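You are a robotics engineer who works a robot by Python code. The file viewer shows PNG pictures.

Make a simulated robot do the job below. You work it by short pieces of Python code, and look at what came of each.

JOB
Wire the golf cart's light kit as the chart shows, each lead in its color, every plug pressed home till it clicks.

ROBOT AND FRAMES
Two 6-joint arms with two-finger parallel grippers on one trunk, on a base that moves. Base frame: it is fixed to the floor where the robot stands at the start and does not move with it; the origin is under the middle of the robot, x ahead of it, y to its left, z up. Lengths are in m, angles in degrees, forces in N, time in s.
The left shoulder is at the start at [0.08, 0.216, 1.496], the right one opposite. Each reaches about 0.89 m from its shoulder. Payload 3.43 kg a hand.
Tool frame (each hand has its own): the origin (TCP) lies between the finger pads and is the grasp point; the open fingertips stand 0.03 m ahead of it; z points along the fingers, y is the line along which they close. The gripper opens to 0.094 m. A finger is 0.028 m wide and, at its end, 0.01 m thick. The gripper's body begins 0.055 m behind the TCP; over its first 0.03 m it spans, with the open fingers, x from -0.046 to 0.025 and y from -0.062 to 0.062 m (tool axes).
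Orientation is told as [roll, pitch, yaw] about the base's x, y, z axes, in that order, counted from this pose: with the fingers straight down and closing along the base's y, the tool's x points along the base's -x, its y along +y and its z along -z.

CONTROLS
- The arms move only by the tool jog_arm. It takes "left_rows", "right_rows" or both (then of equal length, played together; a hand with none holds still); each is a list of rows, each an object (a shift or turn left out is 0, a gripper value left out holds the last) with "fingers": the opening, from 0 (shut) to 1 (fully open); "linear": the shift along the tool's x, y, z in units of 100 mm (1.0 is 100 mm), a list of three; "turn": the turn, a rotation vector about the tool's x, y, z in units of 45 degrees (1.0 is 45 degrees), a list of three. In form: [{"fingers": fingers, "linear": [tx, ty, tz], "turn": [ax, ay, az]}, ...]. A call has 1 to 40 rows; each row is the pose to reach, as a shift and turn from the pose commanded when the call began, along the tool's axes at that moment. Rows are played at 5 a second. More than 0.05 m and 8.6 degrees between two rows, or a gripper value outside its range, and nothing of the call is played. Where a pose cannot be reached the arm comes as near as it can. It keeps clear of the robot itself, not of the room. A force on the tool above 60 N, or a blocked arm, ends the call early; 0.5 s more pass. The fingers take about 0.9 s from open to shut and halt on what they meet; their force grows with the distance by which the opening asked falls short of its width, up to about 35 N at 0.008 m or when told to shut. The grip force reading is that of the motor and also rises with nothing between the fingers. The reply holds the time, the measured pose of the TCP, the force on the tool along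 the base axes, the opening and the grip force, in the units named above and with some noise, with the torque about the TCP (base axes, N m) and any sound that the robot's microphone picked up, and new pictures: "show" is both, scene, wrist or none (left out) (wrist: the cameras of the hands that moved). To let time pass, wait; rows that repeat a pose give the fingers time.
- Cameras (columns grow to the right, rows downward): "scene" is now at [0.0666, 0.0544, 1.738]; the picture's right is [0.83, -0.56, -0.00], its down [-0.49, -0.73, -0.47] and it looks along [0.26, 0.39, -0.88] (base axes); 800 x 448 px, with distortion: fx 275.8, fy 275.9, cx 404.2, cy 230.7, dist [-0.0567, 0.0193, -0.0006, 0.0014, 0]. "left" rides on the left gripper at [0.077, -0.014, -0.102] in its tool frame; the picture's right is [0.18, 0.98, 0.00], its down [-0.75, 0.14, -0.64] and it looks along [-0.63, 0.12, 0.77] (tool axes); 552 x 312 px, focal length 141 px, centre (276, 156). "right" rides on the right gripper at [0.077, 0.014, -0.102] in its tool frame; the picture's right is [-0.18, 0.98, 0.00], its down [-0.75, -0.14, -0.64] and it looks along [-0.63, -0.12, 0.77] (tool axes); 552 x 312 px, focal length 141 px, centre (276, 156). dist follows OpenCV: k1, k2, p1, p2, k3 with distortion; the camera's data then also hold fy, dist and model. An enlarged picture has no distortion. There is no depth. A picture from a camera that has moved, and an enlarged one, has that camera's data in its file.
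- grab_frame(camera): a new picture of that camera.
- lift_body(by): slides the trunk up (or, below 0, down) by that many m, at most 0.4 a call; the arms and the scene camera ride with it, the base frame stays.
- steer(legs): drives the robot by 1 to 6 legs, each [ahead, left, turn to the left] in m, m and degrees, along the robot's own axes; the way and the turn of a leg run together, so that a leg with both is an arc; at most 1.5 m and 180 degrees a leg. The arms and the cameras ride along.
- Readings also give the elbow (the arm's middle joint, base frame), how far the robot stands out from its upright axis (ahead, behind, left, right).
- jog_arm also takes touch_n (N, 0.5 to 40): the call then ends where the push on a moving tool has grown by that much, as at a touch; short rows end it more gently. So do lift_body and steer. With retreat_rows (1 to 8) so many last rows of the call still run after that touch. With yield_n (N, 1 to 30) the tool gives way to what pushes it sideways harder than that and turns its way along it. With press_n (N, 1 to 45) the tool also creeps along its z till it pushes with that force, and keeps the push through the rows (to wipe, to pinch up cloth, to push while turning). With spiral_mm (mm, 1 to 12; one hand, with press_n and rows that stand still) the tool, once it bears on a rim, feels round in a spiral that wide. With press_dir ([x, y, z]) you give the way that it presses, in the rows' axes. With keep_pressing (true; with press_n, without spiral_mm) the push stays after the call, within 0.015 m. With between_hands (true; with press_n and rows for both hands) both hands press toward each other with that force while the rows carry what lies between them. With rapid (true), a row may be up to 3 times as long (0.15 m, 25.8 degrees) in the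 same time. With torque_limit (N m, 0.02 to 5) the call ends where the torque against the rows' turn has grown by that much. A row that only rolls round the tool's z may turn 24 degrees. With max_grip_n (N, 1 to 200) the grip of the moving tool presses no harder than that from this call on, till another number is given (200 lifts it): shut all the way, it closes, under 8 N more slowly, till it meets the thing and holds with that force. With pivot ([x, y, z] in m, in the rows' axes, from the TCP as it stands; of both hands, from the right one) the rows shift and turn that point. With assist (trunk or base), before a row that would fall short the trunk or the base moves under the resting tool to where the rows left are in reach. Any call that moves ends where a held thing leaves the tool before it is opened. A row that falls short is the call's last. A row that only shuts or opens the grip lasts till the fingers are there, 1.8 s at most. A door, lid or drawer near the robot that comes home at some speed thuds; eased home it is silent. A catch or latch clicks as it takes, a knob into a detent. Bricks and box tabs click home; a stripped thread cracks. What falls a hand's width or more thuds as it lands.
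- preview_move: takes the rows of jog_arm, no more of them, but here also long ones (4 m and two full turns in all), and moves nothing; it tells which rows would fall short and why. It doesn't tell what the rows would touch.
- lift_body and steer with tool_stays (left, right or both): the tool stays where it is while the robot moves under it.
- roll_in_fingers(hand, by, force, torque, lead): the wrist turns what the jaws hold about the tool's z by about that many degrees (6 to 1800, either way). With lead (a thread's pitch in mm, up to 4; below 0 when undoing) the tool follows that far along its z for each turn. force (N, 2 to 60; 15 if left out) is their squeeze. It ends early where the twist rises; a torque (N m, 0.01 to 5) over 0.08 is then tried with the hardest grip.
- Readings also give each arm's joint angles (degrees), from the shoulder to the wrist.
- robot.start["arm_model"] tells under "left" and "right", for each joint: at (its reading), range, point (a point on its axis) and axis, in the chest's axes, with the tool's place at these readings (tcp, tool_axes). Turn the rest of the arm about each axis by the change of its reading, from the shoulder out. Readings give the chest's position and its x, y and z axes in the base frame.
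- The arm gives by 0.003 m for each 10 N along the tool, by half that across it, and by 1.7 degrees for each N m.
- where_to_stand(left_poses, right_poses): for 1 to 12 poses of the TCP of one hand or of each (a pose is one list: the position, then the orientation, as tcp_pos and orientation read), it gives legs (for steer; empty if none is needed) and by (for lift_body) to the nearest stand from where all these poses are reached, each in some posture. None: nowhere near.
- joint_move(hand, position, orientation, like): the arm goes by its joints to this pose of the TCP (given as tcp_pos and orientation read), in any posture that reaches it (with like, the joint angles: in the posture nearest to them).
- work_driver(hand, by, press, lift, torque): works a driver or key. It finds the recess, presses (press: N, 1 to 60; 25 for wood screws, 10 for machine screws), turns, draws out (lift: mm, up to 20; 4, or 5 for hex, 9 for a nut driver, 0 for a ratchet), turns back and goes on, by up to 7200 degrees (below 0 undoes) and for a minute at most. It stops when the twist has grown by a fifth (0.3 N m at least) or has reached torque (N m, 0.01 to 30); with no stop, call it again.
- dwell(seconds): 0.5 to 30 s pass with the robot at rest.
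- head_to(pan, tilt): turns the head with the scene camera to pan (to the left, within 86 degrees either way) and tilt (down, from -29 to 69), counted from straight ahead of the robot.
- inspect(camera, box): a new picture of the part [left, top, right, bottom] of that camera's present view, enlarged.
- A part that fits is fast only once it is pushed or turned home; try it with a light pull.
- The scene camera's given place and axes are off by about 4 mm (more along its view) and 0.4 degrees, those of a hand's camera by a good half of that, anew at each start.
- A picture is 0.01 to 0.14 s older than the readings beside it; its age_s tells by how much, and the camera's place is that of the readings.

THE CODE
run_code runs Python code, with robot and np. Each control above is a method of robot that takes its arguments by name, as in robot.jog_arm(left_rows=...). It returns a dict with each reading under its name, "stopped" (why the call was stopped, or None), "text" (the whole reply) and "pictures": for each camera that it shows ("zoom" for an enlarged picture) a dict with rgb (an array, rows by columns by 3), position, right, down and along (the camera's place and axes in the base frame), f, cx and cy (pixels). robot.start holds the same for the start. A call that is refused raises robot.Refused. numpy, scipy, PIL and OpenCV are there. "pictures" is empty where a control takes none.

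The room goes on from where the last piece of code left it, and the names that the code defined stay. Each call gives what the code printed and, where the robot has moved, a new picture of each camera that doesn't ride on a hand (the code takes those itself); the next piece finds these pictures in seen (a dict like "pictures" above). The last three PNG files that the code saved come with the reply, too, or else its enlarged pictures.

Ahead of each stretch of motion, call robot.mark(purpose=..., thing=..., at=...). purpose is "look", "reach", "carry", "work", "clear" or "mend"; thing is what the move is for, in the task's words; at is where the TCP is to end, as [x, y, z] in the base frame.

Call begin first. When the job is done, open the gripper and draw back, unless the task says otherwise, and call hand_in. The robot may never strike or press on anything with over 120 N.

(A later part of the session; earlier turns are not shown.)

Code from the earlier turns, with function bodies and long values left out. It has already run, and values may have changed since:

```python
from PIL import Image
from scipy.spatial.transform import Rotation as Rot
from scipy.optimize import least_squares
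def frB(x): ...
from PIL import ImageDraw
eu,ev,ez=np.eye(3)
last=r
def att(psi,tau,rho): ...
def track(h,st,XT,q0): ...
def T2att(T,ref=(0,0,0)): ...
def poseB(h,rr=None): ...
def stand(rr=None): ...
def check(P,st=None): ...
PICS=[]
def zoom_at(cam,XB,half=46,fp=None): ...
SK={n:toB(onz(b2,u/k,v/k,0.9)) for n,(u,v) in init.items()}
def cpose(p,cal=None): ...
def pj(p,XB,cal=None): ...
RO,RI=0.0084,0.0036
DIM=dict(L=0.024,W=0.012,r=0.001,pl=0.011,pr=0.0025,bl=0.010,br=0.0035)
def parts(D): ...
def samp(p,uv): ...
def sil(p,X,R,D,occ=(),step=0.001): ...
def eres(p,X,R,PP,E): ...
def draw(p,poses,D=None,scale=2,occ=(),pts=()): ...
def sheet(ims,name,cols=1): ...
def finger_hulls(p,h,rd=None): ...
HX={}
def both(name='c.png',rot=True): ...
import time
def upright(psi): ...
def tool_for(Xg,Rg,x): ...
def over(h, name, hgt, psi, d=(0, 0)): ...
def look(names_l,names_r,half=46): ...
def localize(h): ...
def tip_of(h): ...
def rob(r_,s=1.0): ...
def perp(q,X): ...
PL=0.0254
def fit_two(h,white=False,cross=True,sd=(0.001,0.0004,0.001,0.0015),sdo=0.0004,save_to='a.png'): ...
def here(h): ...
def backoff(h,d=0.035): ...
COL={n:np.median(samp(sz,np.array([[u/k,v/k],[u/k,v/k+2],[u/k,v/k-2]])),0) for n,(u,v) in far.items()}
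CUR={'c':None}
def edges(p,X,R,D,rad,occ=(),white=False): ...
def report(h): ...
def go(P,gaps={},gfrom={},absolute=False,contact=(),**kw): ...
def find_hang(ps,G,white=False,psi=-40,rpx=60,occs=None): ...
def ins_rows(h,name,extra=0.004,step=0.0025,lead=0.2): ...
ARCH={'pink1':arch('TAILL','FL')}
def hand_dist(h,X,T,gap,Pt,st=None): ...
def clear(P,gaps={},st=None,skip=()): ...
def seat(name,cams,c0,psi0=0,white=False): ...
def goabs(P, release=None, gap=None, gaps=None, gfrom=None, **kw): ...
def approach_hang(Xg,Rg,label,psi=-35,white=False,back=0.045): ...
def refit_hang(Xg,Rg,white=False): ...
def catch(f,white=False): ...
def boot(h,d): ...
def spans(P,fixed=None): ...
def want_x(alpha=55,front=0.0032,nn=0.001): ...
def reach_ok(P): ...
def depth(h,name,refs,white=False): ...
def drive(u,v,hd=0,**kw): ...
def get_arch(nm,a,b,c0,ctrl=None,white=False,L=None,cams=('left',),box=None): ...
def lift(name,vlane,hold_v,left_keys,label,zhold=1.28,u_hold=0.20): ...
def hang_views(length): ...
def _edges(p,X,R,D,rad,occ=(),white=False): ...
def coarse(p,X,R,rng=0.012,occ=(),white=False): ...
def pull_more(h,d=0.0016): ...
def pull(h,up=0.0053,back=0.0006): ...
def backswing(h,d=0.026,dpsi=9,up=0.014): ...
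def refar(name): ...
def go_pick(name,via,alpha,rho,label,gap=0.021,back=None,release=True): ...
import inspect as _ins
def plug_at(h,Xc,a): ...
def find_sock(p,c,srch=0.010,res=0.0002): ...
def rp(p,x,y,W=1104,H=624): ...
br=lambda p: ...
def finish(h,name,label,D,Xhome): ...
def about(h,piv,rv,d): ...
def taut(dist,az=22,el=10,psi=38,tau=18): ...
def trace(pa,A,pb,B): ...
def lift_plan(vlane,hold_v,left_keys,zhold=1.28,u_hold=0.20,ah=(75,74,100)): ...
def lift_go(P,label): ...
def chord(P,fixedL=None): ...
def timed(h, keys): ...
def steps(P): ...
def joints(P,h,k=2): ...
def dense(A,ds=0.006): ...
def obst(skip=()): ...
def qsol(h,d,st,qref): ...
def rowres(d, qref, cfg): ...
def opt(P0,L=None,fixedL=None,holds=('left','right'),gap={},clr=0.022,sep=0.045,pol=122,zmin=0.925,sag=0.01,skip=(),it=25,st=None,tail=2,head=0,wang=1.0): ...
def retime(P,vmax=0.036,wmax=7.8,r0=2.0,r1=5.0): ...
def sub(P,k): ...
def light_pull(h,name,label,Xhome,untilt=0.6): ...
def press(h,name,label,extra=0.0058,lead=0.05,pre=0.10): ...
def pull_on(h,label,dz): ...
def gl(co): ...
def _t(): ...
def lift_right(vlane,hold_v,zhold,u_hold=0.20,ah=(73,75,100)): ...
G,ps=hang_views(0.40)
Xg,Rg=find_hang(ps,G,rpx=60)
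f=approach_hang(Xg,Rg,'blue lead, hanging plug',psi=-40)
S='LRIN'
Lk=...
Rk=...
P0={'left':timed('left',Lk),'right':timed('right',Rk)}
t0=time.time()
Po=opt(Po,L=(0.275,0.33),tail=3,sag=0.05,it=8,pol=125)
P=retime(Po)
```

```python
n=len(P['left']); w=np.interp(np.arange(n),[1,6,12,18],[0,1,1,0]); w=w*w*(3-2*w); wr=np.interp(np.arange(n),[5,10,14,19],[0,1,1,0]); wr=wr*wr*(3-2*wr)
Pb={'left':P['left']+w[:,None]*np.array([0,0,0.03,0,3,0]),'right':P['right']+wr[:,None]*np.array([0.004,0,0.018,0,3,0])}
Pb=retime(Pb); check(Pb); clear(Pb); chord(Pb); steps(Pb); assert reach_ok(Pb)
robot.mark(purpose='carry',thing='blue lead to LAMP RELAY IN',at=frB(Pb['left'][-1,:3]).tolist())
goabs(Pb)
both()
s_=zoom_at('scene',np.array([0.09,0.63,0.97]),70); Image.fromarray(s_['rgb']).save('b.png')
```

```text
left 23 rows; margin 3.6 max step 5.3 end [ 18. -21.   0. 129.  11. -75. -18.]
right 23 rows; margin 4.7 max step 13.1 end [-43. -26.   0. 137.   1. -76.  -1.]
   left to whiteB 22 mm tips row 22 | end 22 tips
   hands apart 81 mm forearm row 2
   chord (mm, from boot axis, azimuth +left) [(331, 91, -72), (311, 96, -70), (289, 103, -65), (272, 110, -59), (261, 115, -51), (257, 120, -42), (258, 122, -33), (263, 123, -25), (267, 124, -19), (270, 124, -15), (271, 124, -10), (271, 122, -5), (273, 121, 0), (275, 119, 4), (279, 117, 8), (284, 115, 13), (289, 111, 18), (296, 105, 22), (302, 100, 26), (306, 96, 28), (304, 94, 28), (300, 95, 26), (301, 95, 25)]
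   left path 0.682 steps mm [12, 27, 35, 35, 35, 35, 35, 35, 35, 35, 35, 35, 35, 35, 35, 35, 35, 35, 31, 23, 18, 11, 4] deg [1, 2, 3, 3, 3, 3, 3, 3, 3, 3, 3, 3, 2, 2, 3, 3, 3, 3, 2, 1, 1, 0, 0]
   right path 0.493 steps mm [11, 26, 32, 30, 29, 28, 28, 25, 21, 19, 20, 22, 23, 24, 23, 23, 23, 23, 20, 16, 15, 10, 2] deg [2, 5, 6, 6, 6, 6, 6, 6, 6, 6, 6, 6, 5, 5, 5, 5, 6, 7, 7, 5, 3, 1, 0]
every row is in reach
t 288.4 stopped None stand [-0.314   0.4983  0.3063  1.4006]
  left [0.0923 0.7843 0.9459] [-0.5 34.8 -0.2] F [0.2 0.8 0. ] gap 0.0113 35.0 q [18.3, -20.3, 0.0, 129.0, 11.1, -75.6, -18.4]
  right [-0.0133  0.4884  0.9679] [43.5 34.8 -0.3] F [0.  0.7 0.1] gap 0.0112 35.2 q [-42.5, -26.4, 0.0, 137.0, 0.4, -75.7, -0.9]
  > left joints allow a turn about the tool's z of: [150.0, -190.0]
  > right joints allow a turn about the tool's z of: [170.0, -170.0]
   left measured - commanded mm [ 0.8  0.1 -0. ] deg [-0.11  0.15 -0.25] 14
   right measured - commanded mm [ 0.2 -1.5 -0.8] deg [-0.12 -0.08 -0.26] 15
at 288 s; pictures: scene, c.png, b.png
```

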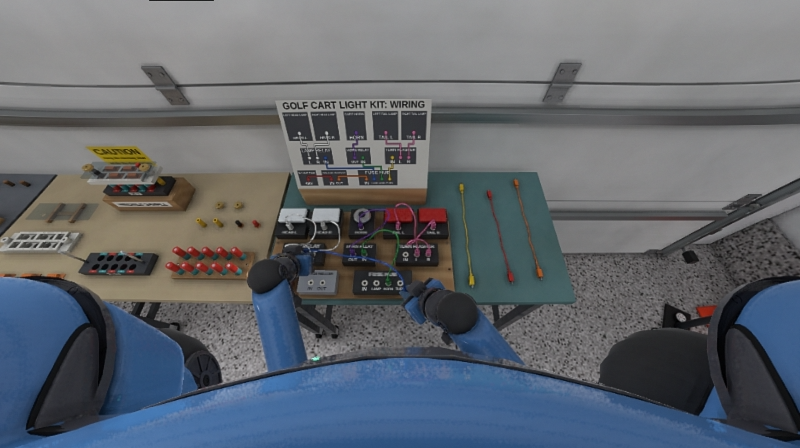

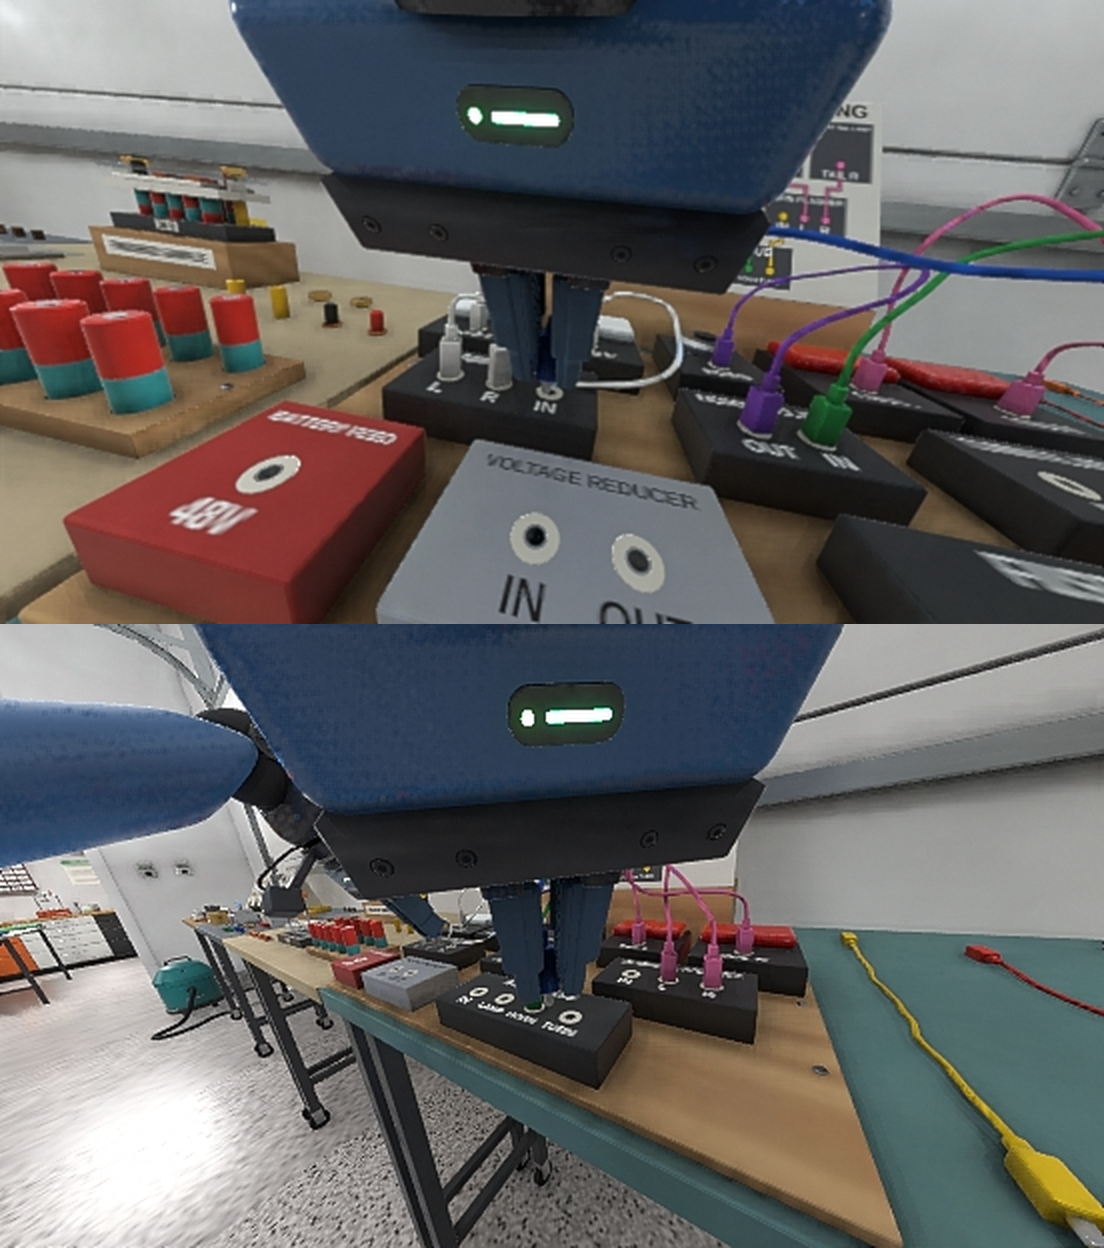

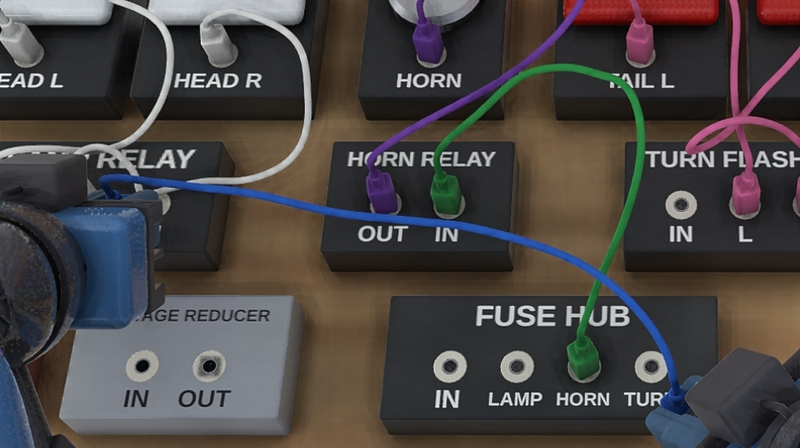

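```python
look(['VIN+VOUT','BAT'],['HIN+HLAMP','HTURN','VIN+VOUT']); localize('left'); localize('right')
HX['left'],_=fit_two('left',save_to='a.png'); report('left'); ins_rows('left','LRIN');
```

```text
left 369 [('VIN', [0.4, -0.3], 0.91)]
left 370 [('BAT', [0.4, -0.6], 0.95)]
right 371 [('HIN', [0.9, 0.5], 0.94), ('HLAMP', [0.9, 0.6], 0.94)]
right 372 [('HLAMP', [0.9, 0.6], 0.94), ('HTURN', [0.9, 0.6], 0.95)]
right 373 [('LRIN', [0.8, 0.4], 0.87), ('VOUT', [1.0, 0.8], 0.93), ('HIN', [0.9, 0.5], 0.95), ('VIN', [1.0, 1.0], 0.91), ('BAT', [0.9, 0.8], 0.88)]
left located: shift mm [-0.57  0.29  0.23] turn 0.01 n 2 rms 0.07
right located: shift mm [-0.65 -0.36 -0.15] turn 0.01 n 9 rms 0.15
left in hand [-1.81  0.28 28.87 55.2   0.13 -0.13] n 34 23 rms 0.55
left plug front clear of fingertips mm 2.75 tip edge middle at n 0.84
tip over socket mm [-22.06   0.28  12.19] axis [ 0.    -0.002 -1.   ]
at 288 s; pictures: a.png
```

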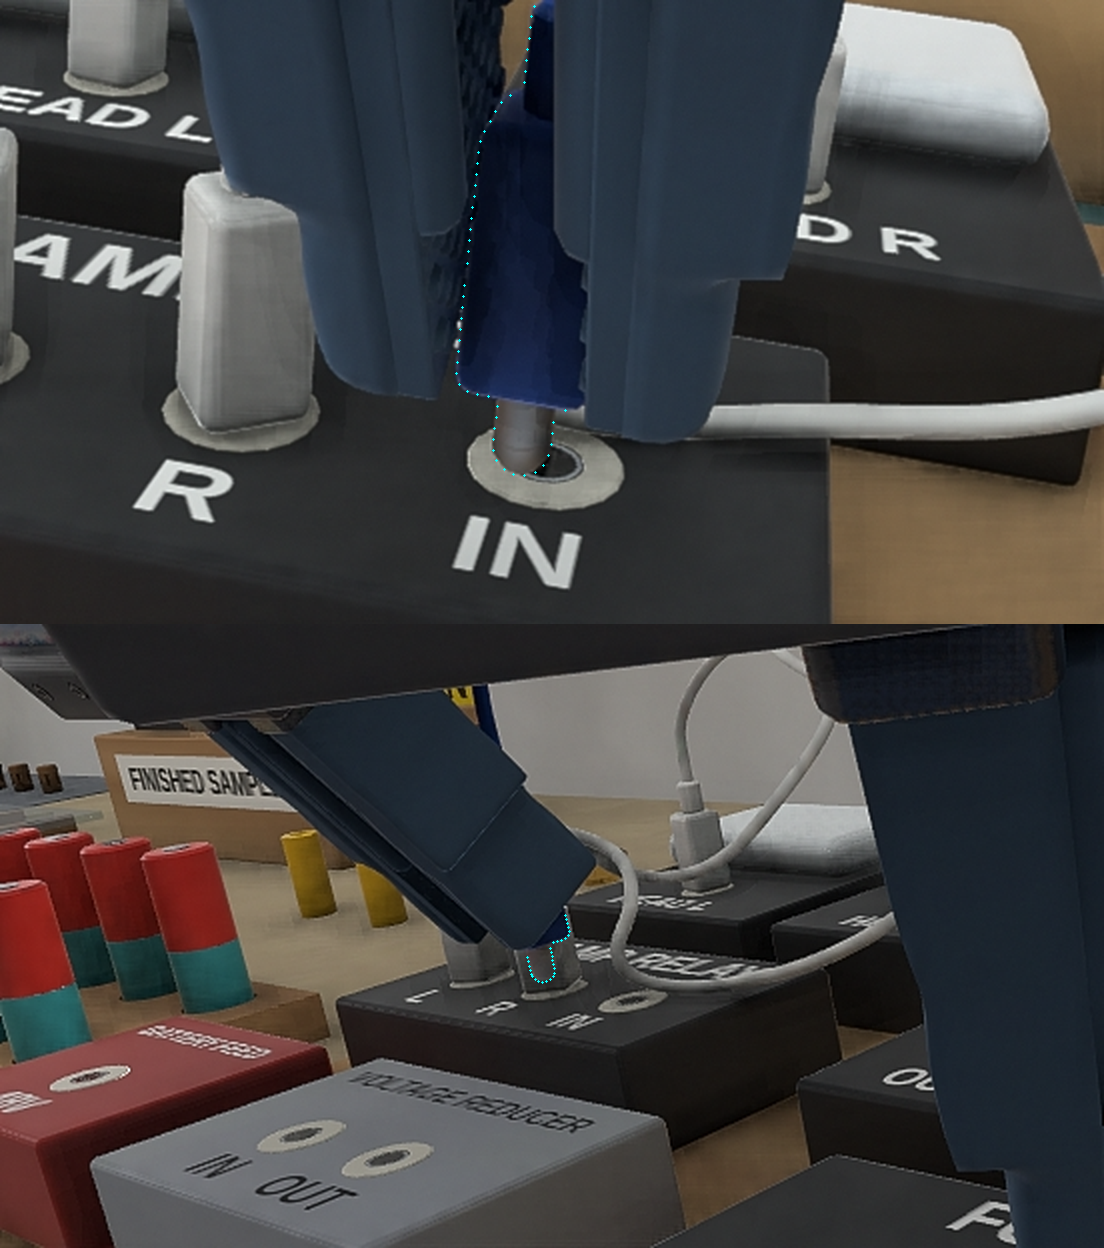

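```python
X=here('left'); tip,_R=tip_of('left'); base_=X+np.r_[SK['LRIN']-tip,0,0,0]
pts=[(-19,0,7),(-14,0,2.5),(-8,0.5,1.9),(-2,1,1.9),(4,1,1.9),(10,1,1.9),(16,1,1.9),(22,1,2.0),(25,1,2.2),(20,1,3),(12,0.5,4.5),(5,0,5.5),(1,0,6),(0,0,6)]
D=np.array([base_+np.r_[np.array(p_)/1000,0,0,0] for p_ in pts])
print(np.linalg.norm(boot('left',D[8])-boot('right',here('right'))))
robot.mark(purpose='work',thing='white slack pushed off LAMP RELAY IN',at=frB(D[-1,:3]).tolist())
rr=go({'left':D},touch_n=5)
q=zoom_at('left',SK['LRIN']+[0,0,0.008],46); p=zoom_at('right',SK['LRIN']+[0,0,0.012],46)
sheet([br(q),br(p)],'a.png',1)
```

```text
0.3233750679468251
t 292.1 stopped None stand [-0.3141  0.4981  0.3063  1.4006]
  left [0.114  0.783  0.9401] [-0.5 34.8 -0.2] F [ 0.2 -0.7 -0.1] gap 0.0113 34.8 q [16.3, -17.0, 0.0, 125.4, 9.9, -75.0, -16.4]
  right [-0.0133  0.4884  0.9682] [43.6 34.9 -0.2] F [ 0.  -0.5 -1.2] gap 0.0112 34.7 q [-42.5, -26.4, 0.0, 137.0, 0.4, -75.7, -1.0]
  > left joints allow a turn about the tool's z of: [150.0, -180.0]
   left measured - commanded mm [ 0.2 -0.9  0.4] deg [-0.12  0.12 -0.25] 15
at 292 s; pictures: scene, a.png
```

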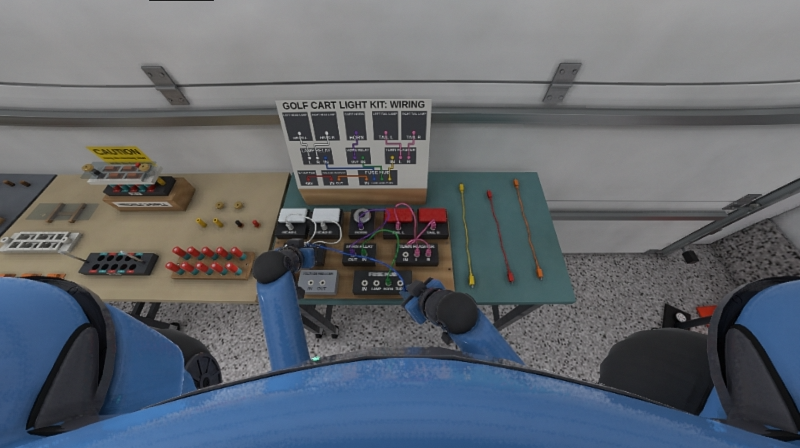

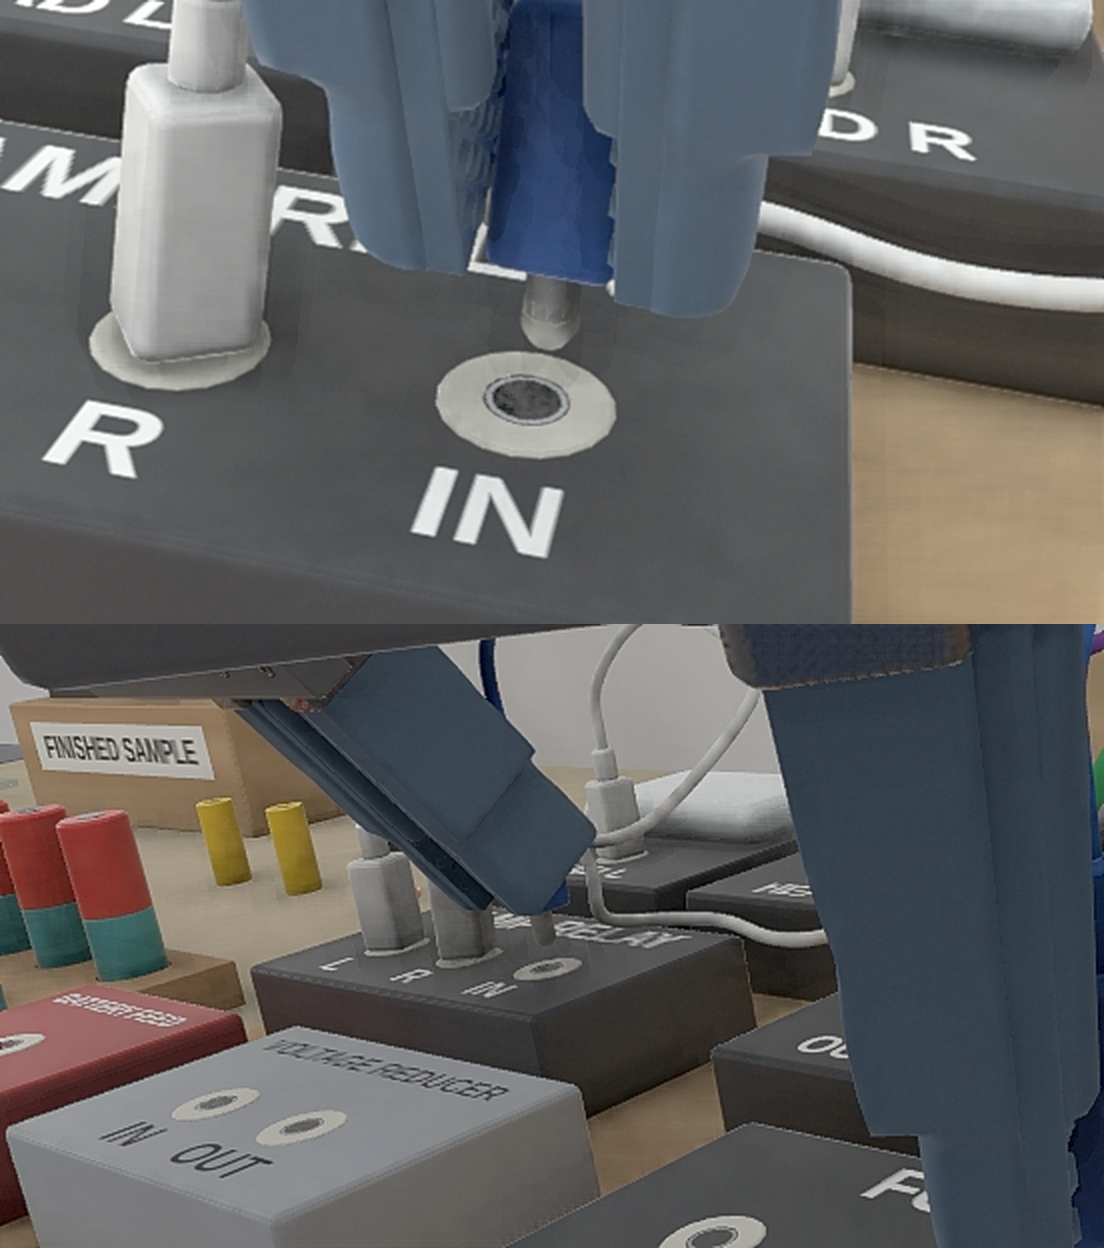

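```python
look(['LRIN','VIN+VOUT'],['HIN+HLAMP','VIN+VOUT']); localize('left'); localize('right')
HX['left'],_=fit_two('left',save_to='b.png',sd=(0.0006,0.0003,0.0006,0.001)); report('left')
ims=seat('LRR',['left'],COL['whiteB'],psi0=36,white=True)
tip,_R=tip_of('left'); assert np.linalg.norm((tip-SK['LRIN'])[:2])<0.003
ok=press('left','LRIN','blue plug into LAMP RELAY IN',extra=0.0058); print(ok)
depth('left','LRIN',['VIN+VOUT','BAT']); ims[0].save('c.png')
```

```text
left 378 [('LRIN', [0.2, 0.0], 0.94)]
left 379 []
right 380 [('HIN', [1.0, 0.7], 0.94), ('HLAMP', [1.0, 0.7], 0.95)]
right 381 [('LRIN', [1.2, 1.1], 0.9), ('VOUT', [1.1, 1.3], 0.93), ('HIN', [1.0, 0.7], 0.95), ('VIN', [1.0, 1.6], 0.92), ('BAT', [1.0, 1.8], 0.92)]
left located: shift mm [-0.04  0.01 -0.07] turn 0.0 n 1 rms 0.02
right located: shift mm [-0.36  0.04 -0.41] turn 0.01 n 7 rms 0.12
left in hand [-2.04  0.23 29.02 54.68 -0.09 -0.08] n 26 23 rms 0.49
left plug front clear of fingertips mm 2.62 tip edge middle at n 1.1
LRR left gap mm -1.63 face 35.8 side -0.12 tilt [1.3 1. ] n 57
tip over socket mm [ 0.24 -1.38  6.2 ] axis [-0.009 -0.002 -1.   ]
t 294.2 stopped None stand [-0.3153  0.4986  0.3117  1.4003]
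  left [0.1134 0.7842 0.9236] [ 0.1 35.5  0.6] F [ 0.4 -0.3 12.2] gap 0.0113 34.8 q [16.5, -17.8, 0.0, 122.7, 10.2, -70.8, -17.6]
  right [-0.0147  0.4886  0.9683] [43.6 34.9 -0.2] F [ 0.   0.  -0.5] gap 0.0112 35.2 q [-42.5, -26.3, 0.0, 136.9, 0.4, -75.7, -0.9]
  > left joints allow a turn about the tool's z of: [150.0, -190.0]
  > heard: snap
   left measured - commanded mm [-0.5 -1.   5.7] deg [ 0.22 -0.75 -0.3 ] 16
from home mm [ 0.05 -0.07 -0.34]
t 295.1 stopped None stand [-0.3134  0.4992  0.2936  1.4005]
  left [0.1139 0.7843 0.9233] [-0.3 35.5  0.2] F [ 1.7 -2.2 -1.9] gap 0.0113 34.8 q [16.9, -18.0, 0.0, 123.0, 10.7, -71.0, -18.0]
  right [-0.0132  0.4892  0.9682] [43.6 34.9 -0.3] F [-0.2  0.7 -0.3] gap 0.0112 34.8 q [-42.5, -26.3, 0.0, 137.0, 0.4, -75.8, -0.9]
  > left joints allow a turn about the tool's z of: [150.0, -190.0]
   left measured - commanded mm [ 0.6 -0.9 -1. ] deg [-0.02  0.13 -0.37] 17
after pull, from home mm [ 0.58 -0.01 -0.56]
True
left located: shift mm [-0.31  0.23  0.11] turn 0.0 n 1 rms 0.01
left in hand [-1.96  0.23 28.98 55.23  0.    0.  ] n 26 0 rms 0.65
LRIN front face over socket mm [ 0.46  0.24 -0.34]
at 295 s; pictures: scene, b.png, a.png, c.png
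```

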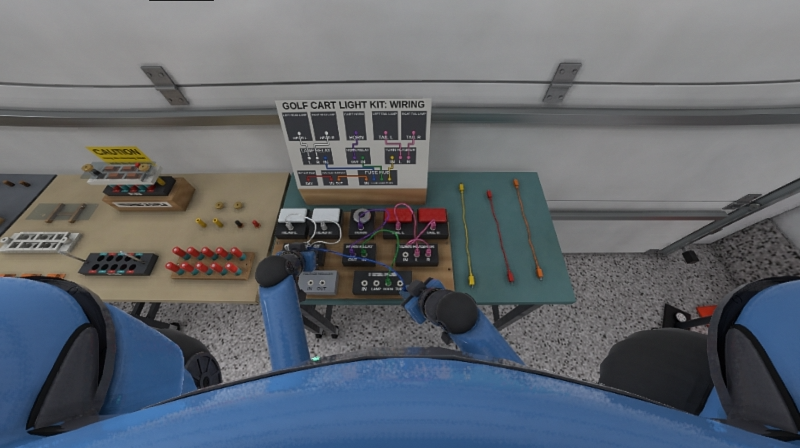

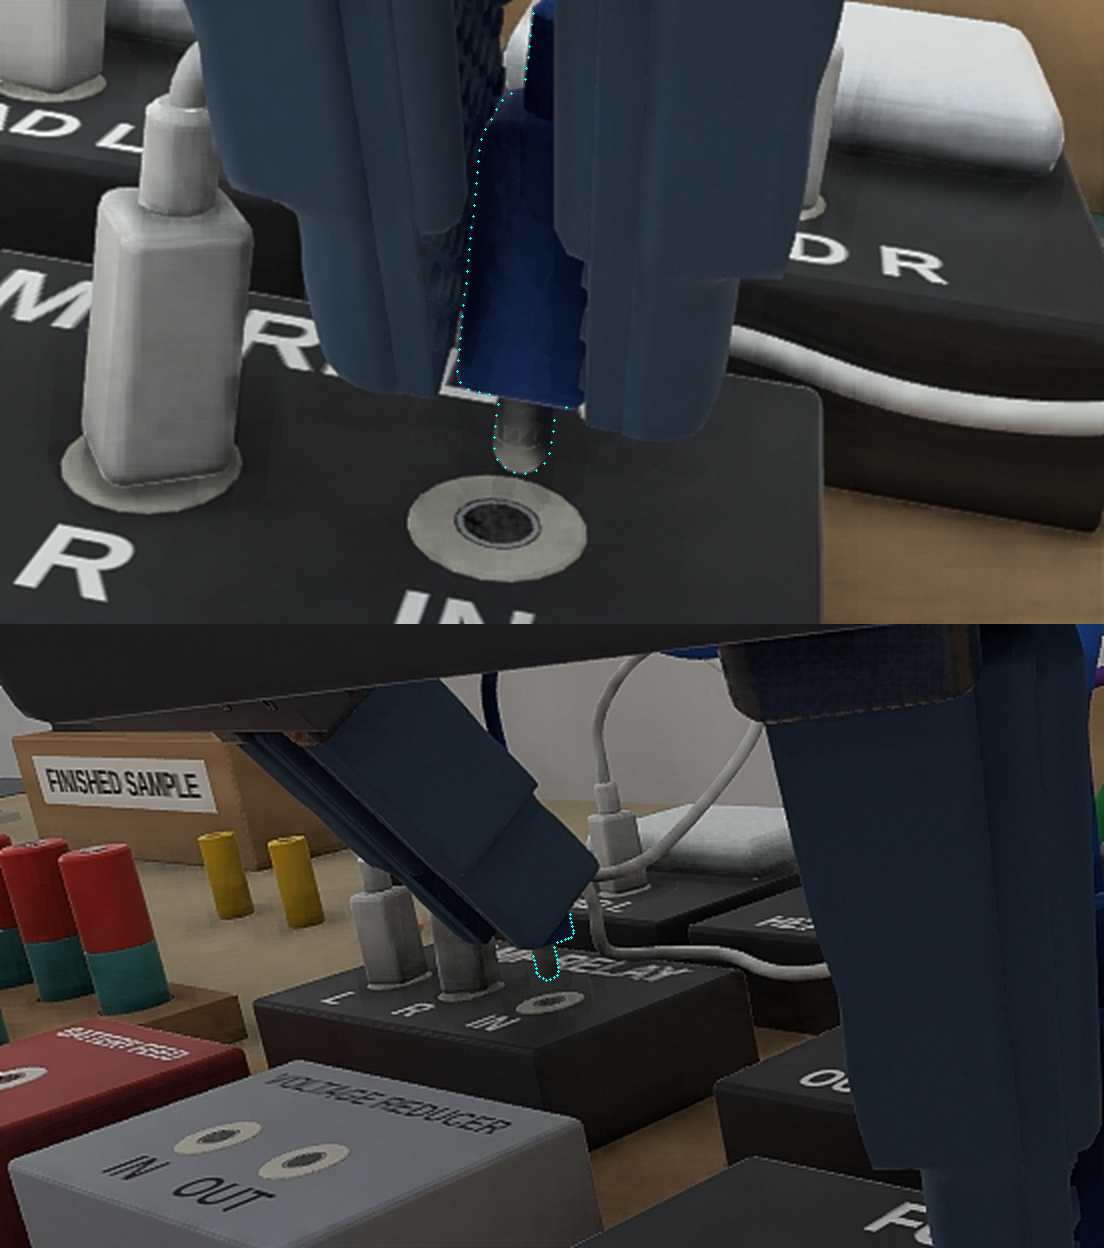

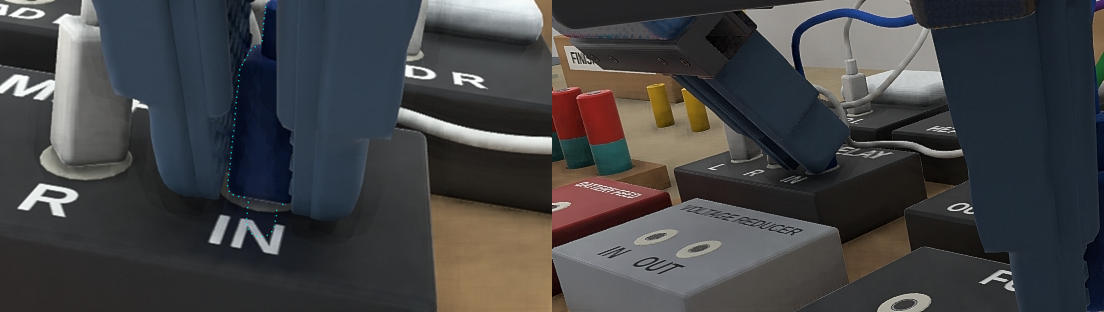

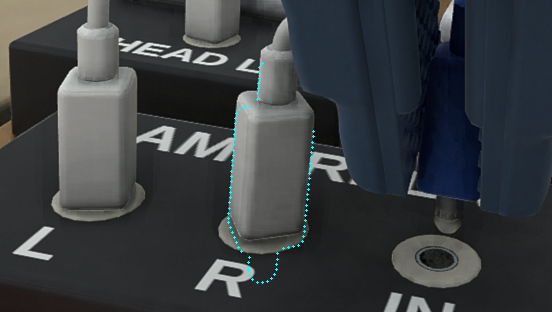

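```python
print(type(PICS),len(PICS)); cand=[p_ for p_ in (PICS.values() if isinstance(PICS,dict) else PICS) if p_['cam']=='left' and abs(p_['t']-292.1)<0.2]; print([(p_['id'],np.round(pj(p_,SK['LRR']+[0,0,0.014])).tolist()) for p_ in cand])
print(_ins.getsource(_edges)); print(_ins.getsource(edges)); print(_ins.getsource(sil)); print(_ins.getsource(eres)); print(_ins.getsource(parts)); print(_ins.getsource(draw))
```

```text
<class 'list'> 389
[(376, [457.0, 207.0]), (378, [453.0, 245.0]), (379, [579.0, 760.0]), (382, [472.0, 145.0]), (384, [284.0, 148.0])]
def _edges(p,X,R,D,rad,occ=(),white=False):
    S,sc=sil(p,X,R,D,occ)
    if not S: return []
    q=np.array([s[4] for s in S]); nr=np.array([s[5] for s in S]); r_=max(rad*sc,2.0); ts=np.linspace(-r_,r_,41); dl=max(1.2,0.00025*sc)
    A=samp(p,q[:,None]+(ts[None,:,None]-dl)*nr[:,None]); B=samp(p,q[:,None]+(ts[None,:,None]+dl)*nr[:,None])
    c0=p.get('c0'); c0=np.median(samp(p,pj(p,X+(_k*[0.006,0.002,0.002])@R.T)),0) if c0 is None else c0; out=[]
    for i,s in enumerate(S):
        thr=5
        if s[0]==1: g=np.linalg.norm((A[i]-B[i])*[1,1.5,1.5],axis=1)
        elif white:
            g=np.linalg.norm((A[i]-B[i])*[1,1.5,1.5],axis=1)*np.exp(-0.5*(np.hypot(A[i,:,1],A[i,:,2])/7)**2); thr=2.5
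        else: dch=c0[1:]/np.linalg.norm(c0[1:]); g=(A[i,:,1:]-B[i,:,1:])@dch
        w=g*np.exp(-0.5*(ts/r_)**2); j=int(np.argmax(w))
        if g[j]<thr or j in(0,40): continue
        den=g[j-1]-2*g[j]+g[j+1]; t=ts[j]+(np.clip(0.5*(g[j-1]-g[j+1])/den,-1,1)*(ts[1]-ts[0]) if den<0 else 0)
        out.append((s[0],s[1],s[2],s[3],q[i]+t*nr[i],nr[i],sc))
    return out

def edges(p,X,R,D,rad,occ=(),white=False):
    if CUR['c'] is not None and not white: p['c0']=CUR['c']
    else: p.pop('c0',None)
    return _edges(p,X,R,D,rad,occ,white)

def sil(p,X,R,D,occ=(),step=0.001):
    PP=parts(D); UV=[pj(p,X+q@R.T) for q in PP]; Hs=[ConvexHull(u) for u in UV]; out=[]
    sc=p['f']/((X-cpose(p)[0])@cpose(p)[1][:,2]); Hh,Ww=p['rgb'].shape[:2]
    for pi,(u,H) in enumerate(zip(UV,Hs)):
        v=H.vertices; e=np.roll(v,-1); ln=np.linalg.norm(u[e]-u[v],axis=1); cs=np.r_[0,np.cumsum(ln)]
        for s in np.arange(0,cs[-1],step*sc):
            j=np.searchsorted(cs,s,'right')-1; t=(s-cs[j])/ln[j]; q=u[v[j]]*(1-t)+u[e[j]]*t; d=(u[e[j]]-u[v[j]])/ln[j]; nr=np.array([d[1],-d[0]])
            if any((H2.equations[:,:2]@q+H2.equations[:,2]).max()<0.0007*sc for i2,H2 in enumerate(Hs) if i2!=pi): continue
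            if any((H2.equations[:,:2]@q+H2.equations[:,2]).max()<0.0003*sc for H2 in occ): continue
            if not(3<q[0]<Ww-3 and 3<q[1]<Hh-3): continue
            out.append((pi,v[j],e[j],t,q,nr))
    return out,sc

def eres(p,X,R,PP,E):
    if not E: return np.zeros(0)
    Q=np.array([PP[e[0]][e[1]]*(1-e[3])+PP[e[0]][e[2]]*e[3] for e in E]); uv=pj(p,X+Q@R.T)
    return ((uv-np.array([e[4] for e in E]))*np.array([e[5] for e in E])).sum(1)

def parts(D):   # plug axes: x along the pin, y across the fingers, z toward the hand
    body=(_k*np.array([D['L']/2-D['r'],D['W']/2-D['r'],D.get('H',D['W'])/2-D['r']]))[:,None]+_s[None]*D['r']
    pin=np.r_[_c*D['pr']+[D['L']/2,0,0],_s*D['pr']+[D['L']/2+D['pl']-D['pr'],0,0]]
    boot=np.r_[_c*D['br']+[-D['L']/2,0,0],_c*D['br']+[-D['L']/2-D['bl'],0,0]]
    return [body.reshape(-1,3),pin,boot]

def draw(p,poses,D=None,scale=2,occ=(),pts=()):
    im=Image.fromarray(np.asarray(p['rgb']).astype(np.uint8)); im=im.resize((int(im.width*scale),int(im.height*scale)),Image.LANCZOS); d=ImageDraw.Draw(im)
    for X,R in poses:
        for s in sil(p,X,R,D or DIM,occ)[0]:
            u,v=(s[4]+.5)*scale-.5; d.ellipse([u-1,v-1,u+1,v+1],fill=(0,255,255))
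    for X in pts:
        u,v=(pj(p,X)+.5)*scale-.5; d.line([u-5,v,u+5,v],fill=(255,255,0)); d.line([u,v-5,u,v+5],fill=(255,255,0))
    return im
at 295 s; pictures: none, as the robot has not moved
```

```python
def seat2(p,name,psi0,white=False,c0=None,g0=0.0008,size=46,show=True):
    S=SK[name]; keep=CUR['c']; CUR['c']=c0; occ=finger_hulls(p,'left')+finger_hulls(p,'right'); PP=parts(DIM); E_=perp(p,S); sc=p['f']/np.linalg.norm(S-cpose(p)[0])
    # the ring's outer edge where it shows on the near side gives the local offset
    o=cpose(p)[0]; a0=np.arctan2(*(o-S)[[1,0]]); an=a0+np.radians(np.r_[np.arange(-100,101,5.)]); ring=S+RO*np.c_[np.cos(an),np.sin(an),0*an]; uv=pj(p,ring); nr=pj(p,S+(RO+0.001)*np.c_[np.cos(an),np.sin(an),0*an])-uv
    tg=np.gradient(uv,axis=0); n2=np.c_[tg[:,1],-tg[:,0]]; n2/=np.linalg.norm(n2,axis=1)[:,None]; n2*=np.sign((n2*nr).sum(1))[:,None]; ts=np.linspace(-1,1,41)*max(3,0.0012*sc)
    A=samp(p,uv[:,None]+(ts[None,:,None]-1)*n2[:,None])[...,0]; B=samp(p,uv[:,None]+(ts[None,:,None]+1)*n2[:,None])[...,0]; g=A-B; j=g.argmax(1); okk=(g.max(1)>0.5*np.median(g.max(1)))&(j>0)&(j<40)
    so=least_squares(lambda d:np.r_[(n2[okk]@d-ts[j[okk]])/0.4,d/(0.001*sc)],[0,0],loss='cauchy'); d2=so.x; J=np.stack([pj(p,S+E_[:,k]*0.001)-pj(p,S) for k in range(2)],1)/0.001; S=S+E_@np.linalg.solve(J,d2)
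    def un(x): R=Rot.from_rotvec([x[3]*10,x[4]*10,0]).as_matrix()@upright(x[1]*1000); return S+ez*x[0]-R[:,0]*PL/2+E_[:,0]*x[2],R
    best=None
    for g_ in (0.0002,0.0014):
        x=np.array([g_,psi0/1000,0,0,0])
        for rad in (0.0013,0.001,0.0007):
            X,R=un(x); E=[e for e in edges(p,X,R,DIM,rad,occ,white) if e[0]!=1 and (not white or (X+R@(PP[e[0]][e[1]]*(1-e[3])+PP[e[0]][e[2]]*e[3]))[2]>S[2]+0.006)]
            so=least_squares(lambda x:np.r_[rob(eres(p,*un(x),PP,E)/0.7),x[2]/0.0003,x[3:]/0.001,(x[0]-g0)/0.003,(x[1]-psi0/1000)/0.01],x,x_scale=1e-3,max_nfev=12); x=so.x
        c=np.sum(np.abs(eres(p,*un(x),PP,E))<0.6)
        if best is None or c>best[0]: best=(c,x,len(E),np.sqrt(np.linalg.inv(so.jac.T@so.jac)[0,0]))
    x=best[1]; CUR['c']=keep; print(name,p['cam'],'gap',round(x[0]*1000,2),'+-',round(best[3]*1000,2),'face',round(x[1]*1000),'side',round(x[2]*1000,2),'tilt',np.round(np.degrees(x[3:]*10),1),'inl',best[0],'/',best[2],'ring shift mm',np.round(d2/sc*1000,2),'px/mm',round(sc/1000,1))
    k=10/(sc/1000); im=draw(p,[un(x)],scale=k,occ=occ); dr=ImageDraw.Draw(im)
    for u,v in (pj(p,S+RO*np.c_[np.cos(an),np.sin(an),0*an])[::2]+.5)*k-.5: dr.ellipse([u-1,v-1,u+1,v+1],fill=(255,255,0))
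    u,v=(pj(p,S+[0,0,0.015])+.5)*k; im=im.crop((int(u-138),int(v-230),int(u+138),int(v+230)))
    return (im.rotate(180) if p['cam']!='scene' else im),x[0]
byid=lambda i:[p_ for p_ in PICS if p_['id']==i][0]
ims=[seat2(byid(384),'LRR',36,True)[0],seat2(byid(384),'LRL',20,True)[0],seat2(byid(382),'LRR',36,True)[0]]
pn=zoom_at('left',(SK['LRR']+SK['LRL'])/2+[0,0,0.014],46); ims.append(seat2(pn,'LRL',20,True)[0])
sheet(ims,'a.png',4)
```

```text
LRR left gap 1.54 +- 0.11 face 35 side -0.3 tilt [1.5 0.5] inl 35 / 40 ring shift mm [0.08 0.07] px/mm 4.9
LRL left gap 0.7 +- 0.09 face 19 side -0.08 tilt [ 0.1 -0.4] inl 51 / 61 ring shift mm [0.11 0.11] px/mm 4.5
LRR left gap 1.54 +- 0.11 face 35 side -0.25 tilt [1.6 0.5] inl 37 / 41 ring shift mm [0.06 0.07] px/mm 4.9
LRL left gap 0.41 +- 0.07 face 20 side -0.01 tilt [ 0.3 -0.3] inl 43 / 66 ring shift mm [-0.25 -0.25] px/mm 4.7
at 295 s; pictures: a.png
```

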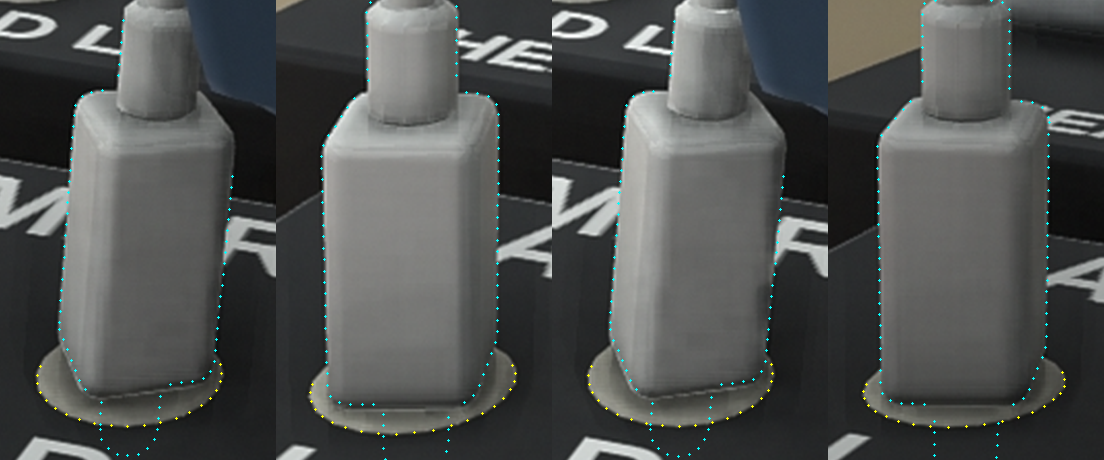

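```python
print(list(COL))
PLUGS={'TAILL':'pink1','FL':'pink1','TAILR':'pink2','FR':'pink2','HORN':'purple','HROUT':'purple','HEADL':'whiteA','LRL':'whiteA','HEADR':'whiteB','LRR':'whiteB','HRIN':'green','HHORN':'green','LRIN':'blue','HLAMP':'blue','BAT':'red','VIN':'red','VOUT':'orange','HIN':'orange','FIN':'yellow','HTURN':'yellow'}
FACE={'LRR':35,'LRL':20,'HEADR':12,'HRIN':-6,'HHORN':32,'LRIN':0}
def gap_of(nm,cam,p=None):
    p=p or zoom_at(cam,SK[nm]+[0,0,0.014],46 if cam!='scene' else 34); w=PLUGS[nm].startswith('white')
    if nm not in FACE:
        import io,contextlib; sc_=[]
        for ps_ in (-35,-20,-5,10,25,40):
            keep=CUR['c']; CUR['c']=COL[PLUGS[nm]]; R=upright(ps_); X=SK[nm]+ez*0.0005-R[:,0]*PL/2; E=[e for e in edges(p,X,R,DIM,0.002,finger_hulls(p,'left')+finger_hulls(p,'right'),w) if e[0]==0]; CUR['c']=keep
            r_=eres(p,X,R,parts(DIM),E); sc_.append((np.std(np.abs(r_))+np.mean(np.abs(r_)) if len(E)>10 else 99,ps_))
        ps0=min(sc_)[1]
    else: ps0=FACE[nm]
    return seat2(p,nm,ps0,w,COL[PLUGS[nm]])
ims=[]
for nm,cam in (('HROUT','left'),('HRIN','left'),('HORN','left'),('HEADL','left'),('FL','right'),('FR','right'),('TAILL','right'),('TAILR','right')):
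    try: ims.append(gap_of(nm,cam)[0])
    except Exception as e: print(nm,'failed',e)
sheet(ims,'a.png',4)
```

```text
['pink2', 'yellow', 'blue', 'red', 'whiteA', 'whiteB', 'orange', 'green', 'purple']
HROUT left gap 0.57 +- 0.06 face -22 side 0.93 tilt [ 1.1 -1.4] inl 18 / 53 ring shift mm [ 1.54 -0.06] px/mm 4.4
HRIN left gap 0.47 +- 0.04 face -10 side 0.23 tilt [ 0.5 -0.6] inl 64 / 102 ring shift mm [ 1.54 -0.33] px/mm 4.0
HORN left gap 0.3 +- 0.06 face 47 side -0.12 tilt [-0.1  0.9] inl 68 / 87 ring shift mm [ 1.02 -0.51] px/mm 3.1
HEADL left gap 1.65 +- 0.15 face -38 side 0.23 tilt [0.2 0.1] inl 24 / 27 ring shift mm [-0.15 -0.48] px/mm 3.2
FL failed 'pink1'
FR right gap 0.52 +- 0.08 face 11 side 0.15 tilt [-0.5 -0.2] inl 78 / 81 ring shift mm [1.25 0.65] px/mm 3.1
TAILL failed 'pink1'
TAILR right gap 0.56 +- 0.09 face 17 side 0.29 tilt [0.2 0. ] inl 47 / 50 ring shift mm [1.1  0.76] px/mm 2.4
at 295 s; pictures: a.png
```

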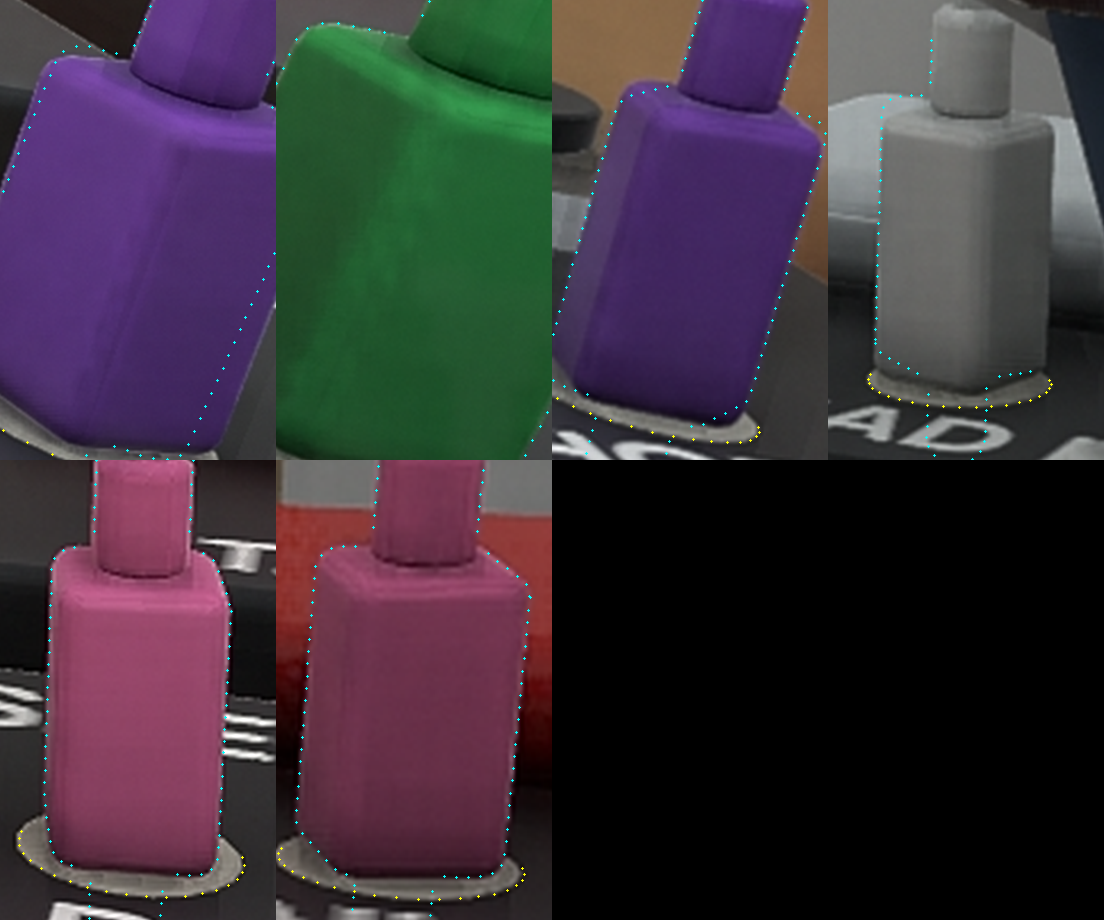

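```python
COL['pink1']=COL['pink2']
def plug_pts(nm,psi):
    R=upright(psi); return np.array([SK[nm]+ez*z+R[:,1]*a*0.0055+R[:,2]*b*0.0055 for z in (0.002,0.013,0.024) for a in(-1,0,1) for b in (-1,0,1)])
NB=np.r_[plug_pts('LRIN',0),plug_pts('LRL',20),[SK[n_]+ez*z for n_ in ('LRIN','LRL') for z in (0.03,0.036,0.045,0.055)],[[0.131,0.783,0.955],[0.129,0.777,0.968],[0.125,0.765,0.975],[0.12,0.75,0.977]]]
for psi in (5,15,22,30):
    for up in (0.0,0.006):
        Xt,T=tool_for(SK['LRR']+ez*(0.0012+PL/2+up),upright(psi),want_x()); print(psi,up,hand_dist('left',Xt,T,0.020,NB),np.round(track('left',stand(),[(Xt,T)],last['left_joint angles'])))
psi=18; Xt,T=tool_for(SK['LRR']+ez*(0.0012+PL/2+0.005),upright(psi),want_x()); aT=T2att(T,(psi,35,0))
X=here('left'); Lk=[(3,*backoff('left',0.032)),(6,Xt-T[:,2]*0.033,aT-[3,0,0]),(9,Xt-T[:,2]*0.004,aT),(10,Xt,aT)]
P={'left':timed('left',Lk)}; check(P); steps(P); print([round(hand_dist('left',d[:3],att(*d[3:]),0.020,np.r_[NB,plug_pts('LRR',35)])[0]*1000) for d in P['left']]); print(np.round(P['left'],4)); print(reach_ok(P))
```

```text
5 0.0 (np.float64(0.004834614980137424), 'fingers') [[ 21. -16.   0. 122.  10. -72. -17.]]
5 0.006 (np.float64(0.004834614980137424), 'fingers') [[ 21. -16.   0. 123.  10. -73. -17.]]
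15 0.0 (np.float64(0.0038285913288879023), 'fingers') [[ 16. -17.   0. 123.   1. -71.  -1.]]
15 0.006 (np.float64(0.0038285913288879023), 'fingers') [[ 16. -17.   0. 124.   1. -72.  -1.]]
22 0.0 (np.float64(0.0010555266398530314), 'fingers') [[ 12. -17.   0. 123.  -6. -71.  10.]]
22 0.006 (np.float64(0.002527822359176597), 'fingers') [[ 12. -17.   0. 124.  -6. -72.  10.]]
30 0.0 (np.float64(-0.003566914910050893), 'body') [[  8. -16.   0. 122. -13. -73.  22.]]
30 0.006 (np.float64(-0.0001112656005206325), 'body') [[  8. -16.   0. 123. -13. -74.  22.]]
left 10 rows; margin 16.8 max step 8.1 end [ 14. -17.   0. 124.  -2. -72.   4.]
   left path 0.09 steps mm [10, 13, 9, 7, 11, 7, 7, 13, 10, 4] deg [0, 0, 0, 4, 7, 5, 2, 1, 0, 0]
[-4, 4, 8, 8, 6, 10, 6, 4, -5, -9]
[[ 0.1076  0.7843  0.931  -0.2725 35.5064  0.1771]
 [ 0.0994  0.7843  0.9417 -0.2725 35.5064  0.1771]
 [ 0.0954  0.7844  0.9494 -0.2725 35.5064  0.1771]
 [ 0.0955  0.7896  0.9534  3.3156 35.3751  0.1312]
 [ 0.0958  0.7999  0.9565 10.2975 35.1313  0.0459]
 [ 0.0963  0.8069  0.9577 15.     35.      0.    ]
 [ 0.1     0.8093  0.9525 16.5207 35.      0.    ]
 [ 0.1069  0.8109  0.942  17.5937 35.      0.    ]
 [ 0.1121  0.8121  0.9339 18.     35.      0.    ]
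 [ 0.1143  0.8128  0.9306 18.     35.      0.    ]]
every row is in reach
True
at 295 s; pictures: scene
```

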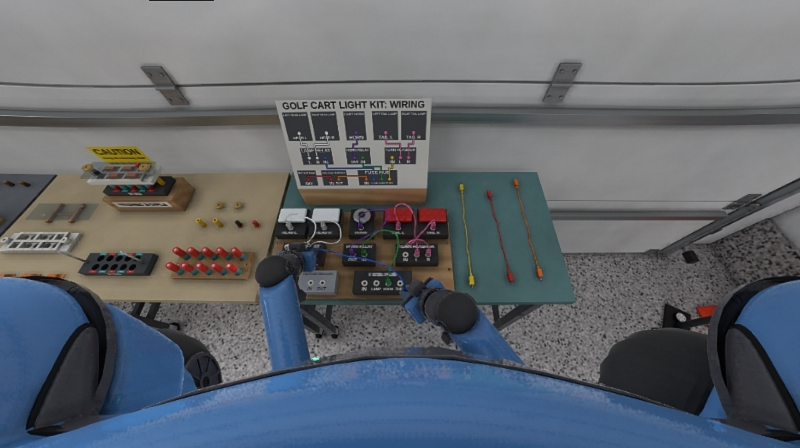

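```python
robot.mark(purpose='mend',thing='white plug in LAMP RELAY R, 1 mm proud',at=frB(Xt).tolist())
goabs(P,release='left',gap=0.020)
q=zoom_at('left',SK['LRR']+[0,0,0.012],46)
R_=upright(35); Xm=SK['LRR']+ez*(0.0013+PL/2); X,T=poseB('left'); print('plug in tool',np.round(T.T@(Xm-X)*1000,1))
im,g_=seat2(q,'LRR',35,True); im2,g2=gap_of('LRIN','left'); im3,g3=gap_of('HEADR','left'); im4,g4=gap_of('LRL','left')
br(q).save('a.png'); sheet([im,im2,im3,im4],'b.png',4)
```

```text
t 298.1 stopped None stand [-0.3128  0.4984  0.3063  1.399 ]
  left [0.114  0.8144 0.9307] [17.8 35.   0. ] F [-0.   0.5  1. ] gap 0.0203 0.0 q [14.7, -16.8, 0.0, 123.6, -1.6, -71.8, 2.7]
  right [-0.0133  0.4897  0.9681] [43.6 34.9 -0.3] F [-0.2 -0.  -0.2] gap 0.0112 35.0 q [-42.5, -26.3, 0.0, 137.0, 0.4, -75.8, -0.9]
  > left joints allow a turn about the tool's z of: [170.0, -170.0]
   left measured - commanded mm [-0.3  1.4  0.1] deg [-0.01  0.03 -0.2 ] 18
plug in tool [ 1.4 -1.5 33.3]
LRR left gap 0.79 +- 0.11 face 36 side -0.41 tilt [0.5 0.5] inl 17 / 49 ring shift mm [ 0.27 -0.07] px/mm 5.2
LRIN left gap 0.33 +- 0.08 face -1 side -0.05 tilt [ 0.1 -0. ] inl 51 / 62 ring shift mm [ 0.3 -0.1] px/mm 5.5
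HEADR left gap 0.38 +- 0.09 face 12 side -0.1 tilt [ 0.7 -0.3] inl 56 / 68 ring shift mm [ 0.6 -0.1] px/mm 3.6
LRL left gap 0.8 +- 3.0 face 20 side -0.0 tilt [0. 0.] inl 4 / 4 ring shift mm [ 0.27 -0.08] px/mm 4.8
at 298 s; pictures: scene, a.png, b.png
```

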